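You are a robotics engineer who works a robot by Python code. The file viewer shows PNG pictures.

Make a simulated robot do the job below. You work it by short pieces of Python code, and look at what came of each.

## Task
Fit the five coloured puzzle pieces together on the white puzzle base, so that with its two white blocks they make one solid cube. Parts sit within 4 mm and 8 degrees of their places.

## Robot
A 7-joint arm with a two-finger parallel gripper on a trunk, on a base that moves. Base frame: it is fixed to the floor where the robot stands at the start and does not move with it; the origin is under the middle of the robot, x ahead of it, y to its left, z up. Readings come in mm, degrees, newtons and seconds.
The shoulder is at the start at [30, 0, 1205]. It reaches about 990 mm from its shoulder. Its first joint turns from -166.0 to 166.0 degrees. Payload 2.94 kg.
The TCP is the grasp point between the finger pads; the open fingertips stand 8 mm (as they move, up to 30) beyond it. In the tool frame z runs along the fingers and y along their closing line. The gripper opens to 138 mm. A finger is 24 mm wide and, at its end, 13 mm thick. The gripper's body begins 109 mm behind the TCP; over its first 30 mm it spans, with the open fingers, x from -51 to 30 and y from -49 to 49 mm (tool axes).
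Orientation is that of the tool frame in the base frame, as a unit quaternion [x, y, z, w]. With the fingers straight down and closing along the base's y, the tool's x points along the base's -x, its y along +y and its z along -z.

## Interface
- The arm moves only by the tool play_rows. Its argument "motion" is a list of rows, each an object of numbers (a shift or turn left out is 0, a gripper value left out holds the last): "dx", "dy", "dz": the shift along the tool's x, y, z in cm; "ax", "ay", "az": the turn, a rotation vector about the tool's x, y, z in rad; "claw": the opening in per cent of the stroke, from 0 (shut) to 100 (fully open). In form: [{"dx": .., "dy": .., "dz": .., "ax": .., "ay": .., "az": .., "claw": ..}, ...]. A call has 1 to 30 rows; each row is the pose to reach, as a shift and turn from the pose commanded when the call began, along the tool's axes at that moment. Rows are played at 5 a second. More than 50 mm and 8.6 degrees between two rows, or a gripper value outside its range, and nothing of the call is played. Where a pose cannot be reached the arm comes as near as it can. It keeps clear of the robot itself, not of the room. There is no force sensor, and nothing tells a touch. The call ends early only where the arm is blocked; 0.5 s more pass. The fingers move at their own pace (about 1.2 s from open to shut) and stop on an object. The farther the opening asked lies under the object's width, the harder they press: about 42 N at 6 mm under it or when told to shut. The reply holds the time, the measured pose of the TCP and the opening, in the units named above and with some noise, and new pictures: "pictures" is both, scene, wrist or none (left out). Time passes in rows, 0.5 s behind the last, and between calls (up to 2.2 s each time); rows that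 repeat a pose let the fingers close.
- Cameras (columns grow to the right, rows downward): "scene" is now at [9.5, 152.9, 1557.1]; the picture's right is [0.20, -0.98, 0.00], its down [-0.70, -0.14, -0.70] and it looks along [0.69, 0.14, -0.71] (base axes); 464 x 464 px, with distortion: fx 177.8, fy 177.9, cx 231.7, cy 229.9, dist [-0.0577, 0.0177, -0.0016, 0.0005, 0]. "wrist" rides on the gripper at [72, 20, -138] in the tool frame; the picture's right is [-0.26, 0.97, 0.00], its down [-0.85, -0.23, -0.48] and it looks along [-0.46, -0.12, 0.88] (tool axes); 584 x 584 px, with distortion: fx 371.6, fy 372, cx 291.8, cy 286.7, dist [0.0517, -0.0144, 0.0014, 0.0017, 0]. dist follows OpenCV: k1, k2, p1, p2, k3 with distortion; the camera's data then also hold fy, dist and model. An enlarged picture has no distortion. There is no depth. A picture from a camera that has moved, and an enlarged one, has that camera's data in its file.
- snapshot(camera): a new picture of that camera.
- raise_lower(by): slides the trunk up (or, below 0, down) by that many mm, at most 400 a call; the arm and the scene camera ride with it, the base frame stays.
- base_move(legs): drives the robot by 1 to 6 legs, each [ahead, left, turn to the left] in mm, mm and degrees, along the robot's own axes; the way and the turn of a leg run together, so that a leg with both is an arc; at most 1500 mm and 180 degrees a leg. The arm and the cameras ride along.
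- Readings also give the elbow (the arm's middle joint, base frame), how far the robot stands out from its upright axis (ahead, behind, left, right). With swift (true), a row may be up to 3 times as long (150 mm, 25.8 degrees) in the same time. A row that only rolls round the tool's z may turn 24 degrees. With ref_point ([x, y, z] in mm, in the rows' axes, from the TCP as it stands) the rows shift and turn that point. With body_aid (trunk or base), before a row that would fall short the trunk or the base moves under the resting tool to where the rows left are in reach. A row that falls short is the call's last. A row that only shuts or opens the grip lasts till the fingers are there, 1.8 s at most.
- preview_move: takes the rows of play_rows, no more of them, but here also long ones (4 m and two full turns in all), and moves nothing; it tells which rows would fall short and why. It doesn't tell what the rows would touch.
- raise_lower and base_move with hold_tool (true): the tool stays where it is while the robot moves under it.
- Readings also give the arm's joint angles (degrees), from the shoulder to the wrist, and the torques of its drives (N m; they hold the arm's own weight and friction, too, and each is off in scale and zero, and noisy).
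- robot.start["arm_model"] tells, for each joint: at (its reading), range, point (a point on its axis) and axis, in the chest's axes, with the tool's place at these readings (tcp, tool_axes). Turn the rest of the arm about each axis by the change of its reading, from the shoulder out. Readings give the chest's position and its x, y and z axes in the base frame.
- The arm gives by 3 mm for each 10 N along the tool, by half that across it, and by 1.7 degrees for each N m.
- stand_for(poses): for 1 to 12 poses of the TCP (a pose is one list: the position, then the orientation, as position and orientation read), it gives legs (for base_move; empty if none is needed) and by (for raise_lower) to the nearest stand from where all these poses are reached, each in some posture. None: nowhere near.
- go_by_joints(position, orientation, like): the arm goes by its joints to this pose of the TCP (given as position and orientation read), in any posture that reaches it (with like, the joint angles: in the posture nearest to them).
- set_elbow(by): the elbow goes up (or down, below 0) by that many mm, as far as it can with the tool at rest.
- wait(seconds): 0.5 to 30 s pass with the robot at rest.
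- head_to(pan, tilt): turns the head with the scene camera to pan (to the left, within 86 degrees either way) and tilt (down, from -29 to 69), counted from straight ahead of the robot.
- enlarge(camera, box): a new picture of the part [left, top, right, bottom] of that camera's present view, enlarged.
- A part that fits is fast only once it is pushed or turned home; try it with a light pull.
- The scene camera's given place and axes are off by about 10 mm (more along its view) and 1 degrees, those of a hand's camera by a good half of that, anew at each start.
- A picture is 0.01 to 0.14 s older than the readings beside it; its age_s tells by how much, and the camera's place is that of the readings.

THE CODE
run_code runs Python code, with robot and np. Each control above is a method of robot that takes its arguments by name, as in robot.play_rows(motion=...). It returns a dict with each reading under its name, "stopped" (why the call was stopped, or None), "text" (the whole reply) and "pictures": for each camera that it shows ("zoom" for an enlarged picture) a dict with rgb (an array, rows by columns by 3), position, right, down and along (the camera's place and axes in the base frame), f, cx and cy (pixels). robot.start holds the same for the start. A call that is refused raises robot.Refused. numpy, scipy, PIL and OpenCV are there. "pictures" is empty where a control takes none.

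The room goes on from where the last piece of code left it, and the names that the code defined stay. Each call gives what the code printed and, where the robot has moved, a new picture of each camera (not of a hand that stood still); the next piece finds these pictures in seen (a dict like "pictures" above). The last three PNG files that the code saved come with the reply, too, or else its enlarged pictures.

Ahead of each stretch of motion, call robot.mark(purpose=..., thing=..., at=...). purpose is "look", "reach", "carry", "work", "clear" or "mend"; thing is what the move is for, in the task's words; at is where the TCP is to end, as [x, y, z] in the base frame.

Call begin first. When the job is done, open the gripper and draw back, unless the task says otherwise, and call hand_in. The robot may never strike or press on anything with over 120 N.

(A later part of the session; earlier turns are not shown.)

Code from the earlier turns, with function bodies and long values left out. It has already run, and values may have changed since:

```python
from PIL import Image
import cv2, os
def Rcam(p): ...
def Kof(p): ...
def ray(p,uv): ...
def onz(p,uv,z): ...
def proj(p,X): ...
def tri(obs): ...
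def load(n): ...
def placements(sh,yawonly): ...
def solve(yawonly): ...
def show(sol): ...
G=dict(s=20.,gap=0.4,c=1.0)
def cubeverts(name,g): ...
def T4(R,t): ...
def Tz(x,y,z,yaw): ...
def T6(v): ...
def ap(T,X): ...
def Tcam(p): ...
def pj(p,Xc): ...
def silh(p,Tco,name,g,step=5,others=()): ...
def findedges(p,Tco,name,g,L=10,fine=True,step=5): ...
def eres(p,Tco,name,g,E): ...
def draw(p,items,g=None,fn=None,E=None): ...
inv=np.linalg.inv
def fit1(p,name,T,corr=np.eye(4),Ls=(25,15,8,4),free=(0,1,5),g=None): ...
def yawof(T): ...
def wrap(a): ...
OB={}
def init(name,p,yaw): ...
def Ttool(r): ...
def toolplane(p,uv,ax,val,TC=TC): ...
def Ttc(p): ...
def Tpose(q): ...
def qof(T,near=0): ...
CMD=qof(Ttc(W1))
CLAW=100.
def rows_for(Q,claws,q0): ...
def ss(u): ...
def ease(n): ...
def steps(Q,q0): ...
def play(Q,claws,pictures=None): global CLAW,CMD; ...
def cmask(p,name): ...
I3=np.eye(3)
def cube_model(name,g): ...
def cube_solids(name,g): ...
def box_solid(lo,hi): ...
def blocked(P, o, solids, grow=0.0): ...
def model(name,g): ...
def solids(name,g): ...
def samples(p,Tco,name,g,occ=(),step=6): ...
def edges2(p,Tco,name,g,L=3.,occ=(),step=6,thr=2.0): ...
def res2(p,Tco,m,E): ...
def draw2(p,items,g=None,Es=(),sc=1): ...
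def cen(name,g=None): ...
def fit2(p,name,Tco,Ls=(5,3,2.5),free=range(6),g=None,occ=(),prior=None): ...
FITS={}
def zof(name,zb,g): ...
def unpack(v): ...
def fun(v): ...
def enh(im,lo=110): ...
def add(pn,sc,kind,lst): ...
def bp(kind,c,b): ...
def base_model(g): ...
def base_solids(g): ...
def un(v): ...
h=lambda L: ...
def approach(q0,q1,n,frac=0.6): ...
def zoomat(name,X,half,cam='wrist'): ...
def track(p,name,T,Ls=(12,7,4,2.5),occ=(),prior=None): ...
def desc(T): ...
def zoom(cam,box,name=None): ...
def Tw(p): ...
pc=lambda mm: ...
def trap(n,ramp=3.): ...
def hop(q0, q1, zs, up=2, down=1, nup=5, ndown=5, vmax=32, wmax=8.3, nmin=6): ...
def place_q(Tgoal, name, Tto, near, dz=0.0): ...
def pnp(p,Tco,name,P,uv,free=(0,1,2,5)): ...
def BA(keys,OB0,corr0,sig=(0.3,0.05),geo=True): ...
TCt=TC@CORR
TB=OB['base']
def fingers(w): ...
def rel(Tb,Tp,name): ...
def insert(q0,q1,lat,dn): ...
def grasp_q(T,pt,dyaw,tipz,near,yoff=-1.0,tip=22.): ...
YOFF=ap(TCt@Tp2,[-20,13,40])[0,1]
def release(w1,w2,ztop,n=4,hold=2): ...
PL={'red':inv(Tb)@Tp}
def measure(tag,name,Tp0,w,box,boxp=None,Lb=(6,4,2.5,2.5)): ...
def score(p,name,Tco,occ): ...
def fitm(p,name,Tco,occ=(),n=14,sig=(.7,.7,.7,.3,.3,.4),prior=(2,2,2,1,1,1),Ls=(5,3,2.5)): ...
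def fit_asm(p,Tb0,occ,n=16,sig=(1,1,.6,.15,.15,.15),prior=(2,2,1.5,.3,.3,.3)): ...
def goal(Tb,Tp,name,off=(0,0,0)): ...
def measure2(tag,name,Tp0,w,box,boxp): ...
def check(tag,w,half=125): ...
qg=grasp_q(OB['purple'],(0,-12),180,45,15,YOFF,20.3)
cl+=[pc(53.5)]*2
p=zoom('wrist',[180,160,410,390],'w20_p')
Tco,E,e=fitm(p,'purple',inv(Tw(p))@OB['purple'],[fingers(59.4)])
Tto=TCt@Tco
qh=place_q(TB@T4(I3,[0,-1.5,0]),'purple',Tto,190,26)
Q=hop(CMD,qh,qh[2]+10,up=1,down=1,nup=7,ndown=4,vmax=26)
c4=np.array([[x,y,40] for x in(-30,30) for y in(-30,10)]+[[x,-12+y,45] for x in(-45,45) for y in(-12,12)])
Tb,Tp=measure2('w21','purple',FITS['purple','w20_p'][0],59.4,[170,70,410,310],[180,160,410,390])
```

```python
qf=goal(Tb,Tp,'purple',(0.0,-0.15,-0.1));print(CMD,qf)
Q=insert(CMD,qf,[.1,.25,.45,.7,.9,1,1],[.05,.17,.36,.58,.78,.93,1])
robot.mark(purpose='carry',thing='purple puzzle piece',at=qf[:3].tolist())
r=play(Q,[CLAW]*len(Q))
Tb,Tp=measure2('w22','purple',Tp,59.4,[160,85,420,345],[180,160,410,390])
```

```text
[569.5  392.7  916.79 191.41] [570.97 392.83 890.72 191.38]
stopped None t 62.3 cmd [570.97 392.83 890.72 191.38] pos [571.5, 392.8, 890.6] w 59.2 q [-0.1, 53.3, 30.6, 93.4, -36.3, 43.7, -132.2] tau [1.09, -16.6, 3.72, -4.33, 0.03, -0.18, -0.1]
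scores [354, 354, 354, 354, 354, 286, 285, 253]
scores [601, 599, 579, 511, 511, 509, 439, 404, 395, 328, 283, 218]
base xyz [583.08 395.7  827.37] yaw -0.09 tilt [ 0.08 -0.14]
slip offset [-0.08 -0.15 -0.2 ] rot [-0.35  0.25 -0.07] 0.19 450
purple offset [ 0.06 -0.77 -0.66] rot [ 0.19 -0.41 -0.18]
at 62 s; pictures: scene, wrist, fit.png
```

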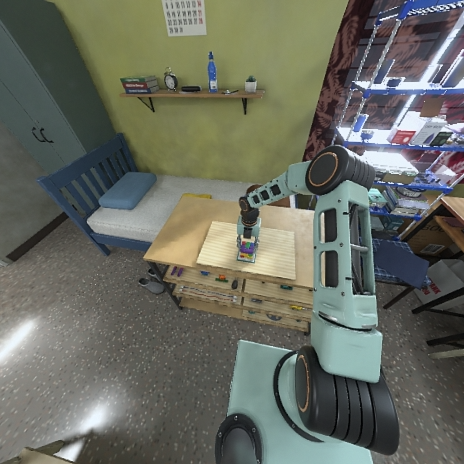

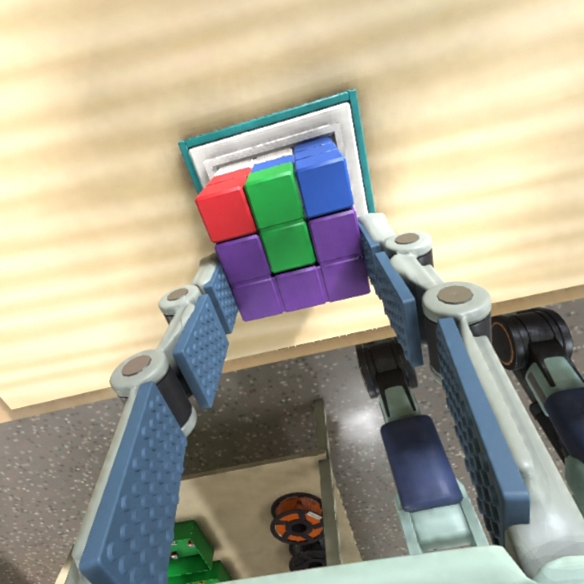

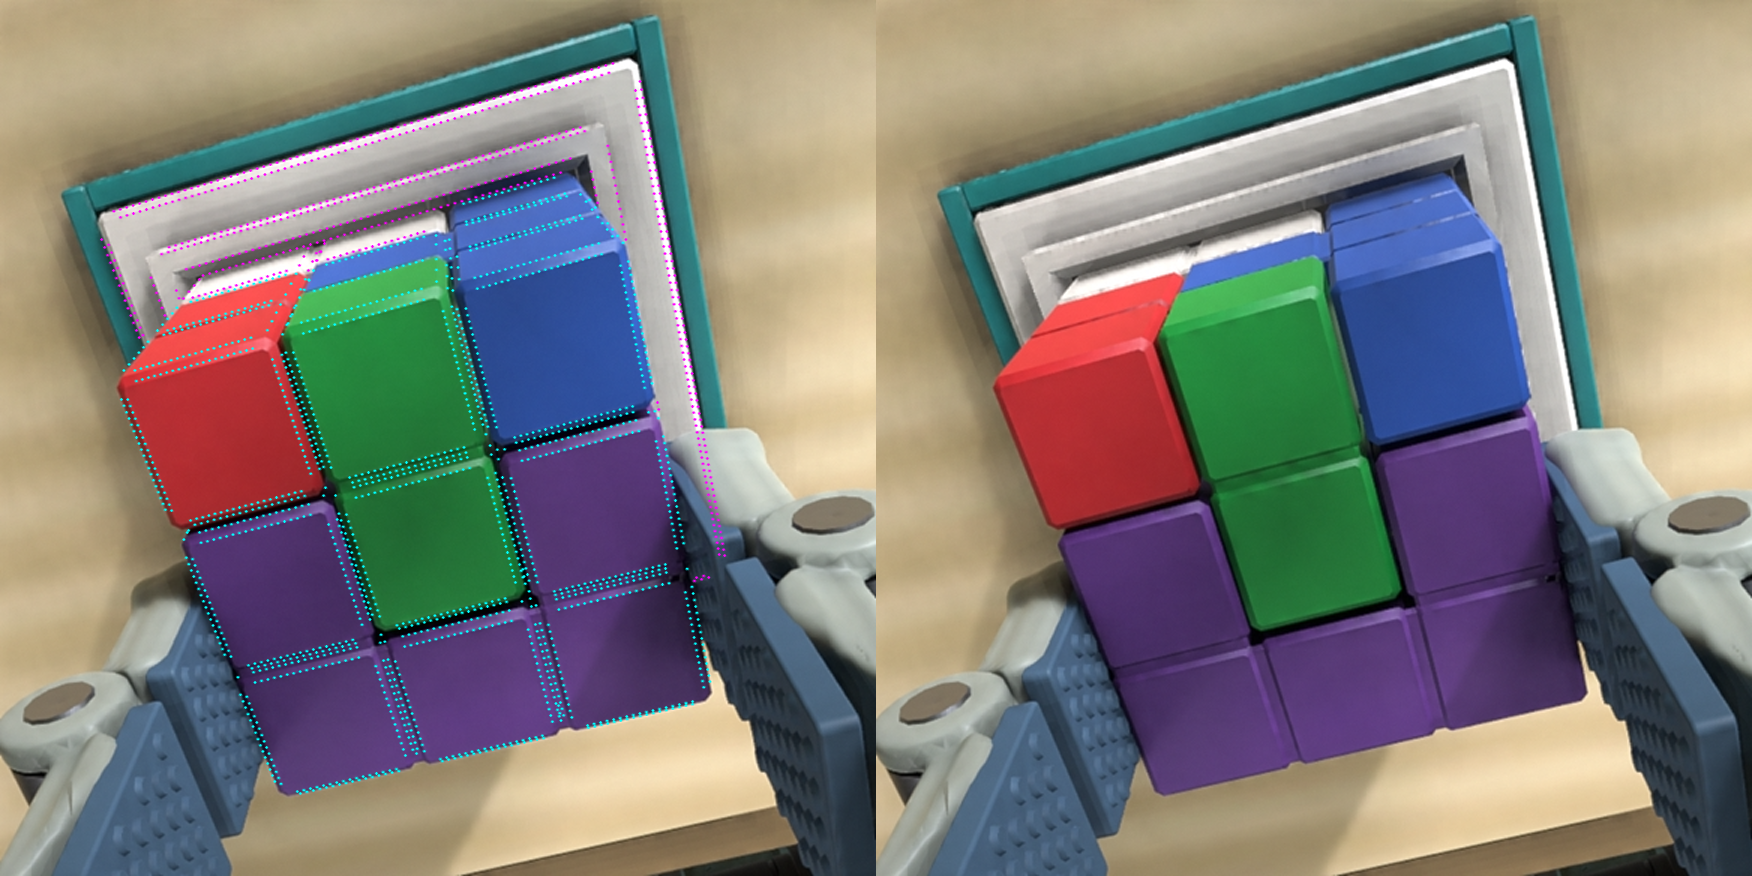

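```python
PL['purple']=T4(I3,[0,-.3,-.4])
q=CMD.copy();q[:3]+=TB[:3,:3]@[0,0.5,0];q2=q.copy();q2[2]=1020
Q=np.vstack([q,q,q,q+(q2-q)*ease(7)[:,None]]);cl=[CLAW,pc(78),pc(82),pc(86),pc(95),pc(110),pc(125),100.,100.,100.]
robot.mark(purpose='clear',thing='purple puzzle piece',at=Q[-1][:3].tolist())
r=play(Q,cl)
worst=check('w23',138,half=85)
a=zoom('scene',[231,234,263,266],'s23');Image.fromarray(cv2.resize(a['rgb'],None,fx=2,fy=2,interpolation=cv2.INTER_CUBIC)).save('a.png')
a=zoom('scene',[150,170,350,370],'s23all');Image.fromarray(a['rgb']).save('b.png')
```

```text
stopped None t 64.9 cmd [ 571.46  392.93 1020.    191.38] pos [572.4, 391.7, 1020.6] w 138.0 q [4.7, 41.4, 38.0, 92.0, -29.0, 56.9, -137.2] tau [0.7, -14.65, 3.49, -6.3, -0.06, -0.29, -0.06]
scores [891, 864, 711, 709, 708, 569, 529, 481, 370, 362]
base xyz [583.27 395.26 827.41] yaw -0.10 tilt [-0.38 -0.16]
   red offset [-0.01 -0.17 -0.18] rot [-0.26 -0.07  0.05] 0.09 132
   yellow offset [-0.08  0.1   0.1 ] rot [ 0.  -0.  -0.3] 0.0 0
   blue offset [-0.16  0.01 -0.01] rot [-0.28  0.08 -0.23] 0.1 159
   green offset [-0.39  0.34 -0.22] rot [-0.17  0.52 -0.26] 0.13 219
   purple offset [ 0.09 -0.37 -0.48] rot [-0.05 -0.31 -0.14] 0.14 427
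at 65 s; pictures: scene, wrist, fit0.png, a.png, b.png
```

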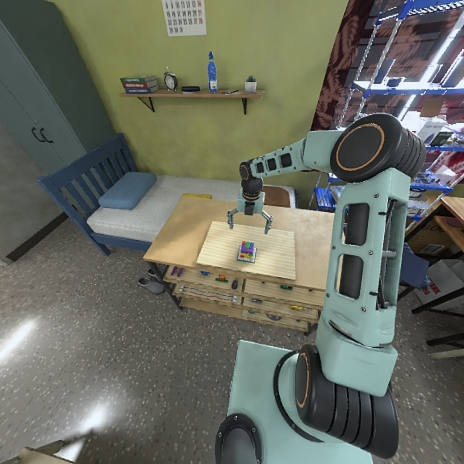

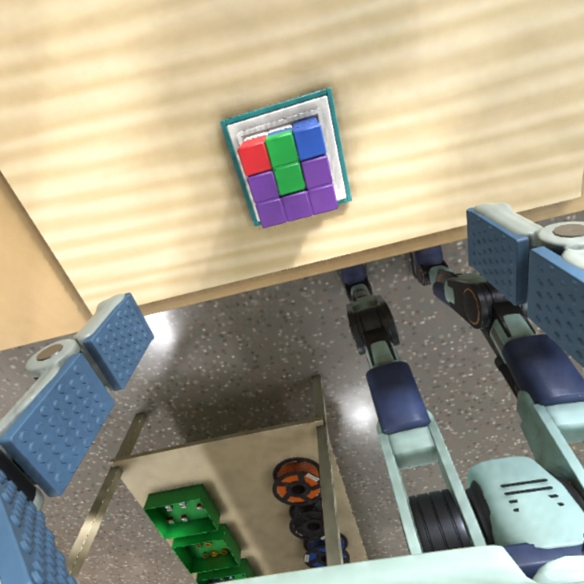

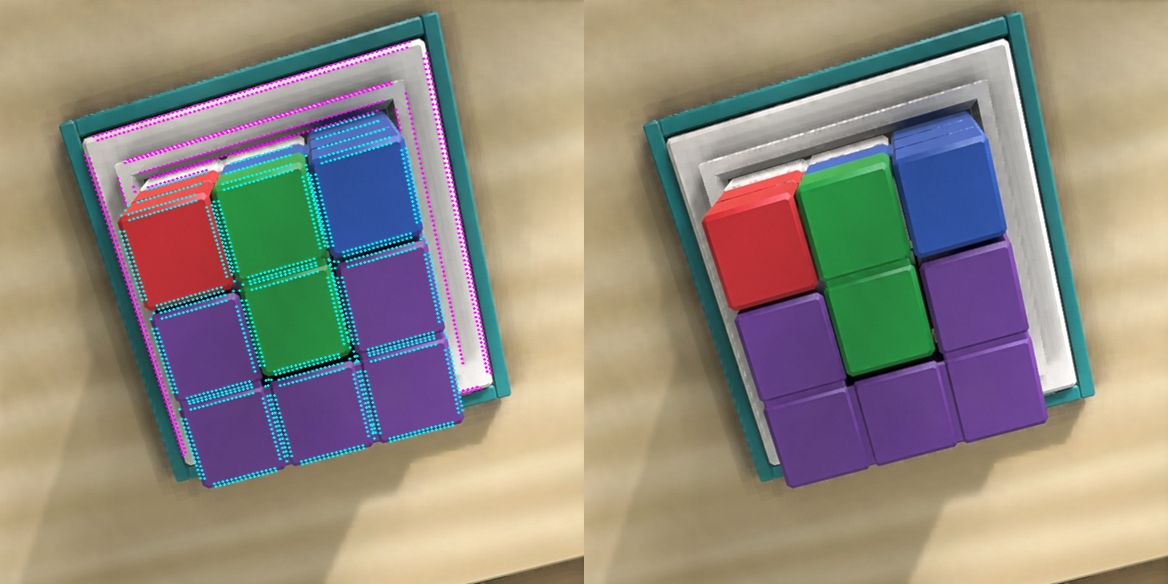

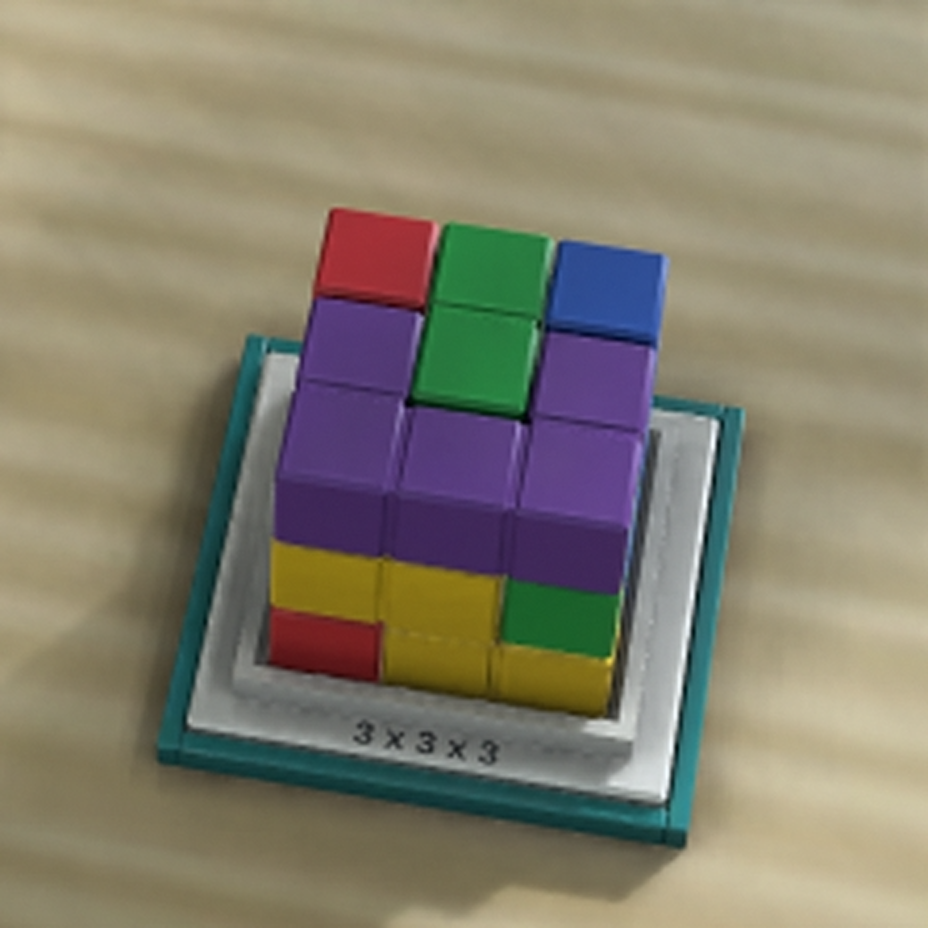

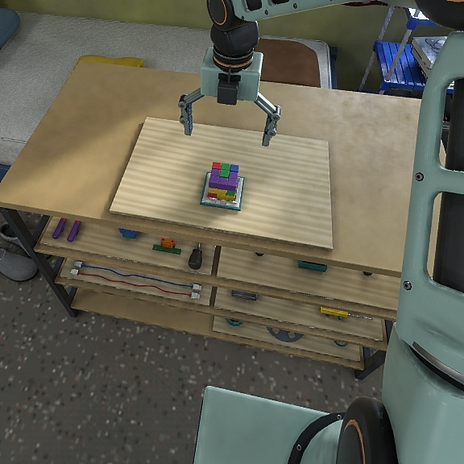

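Request:
hand_in()

```text
Handed in.
```

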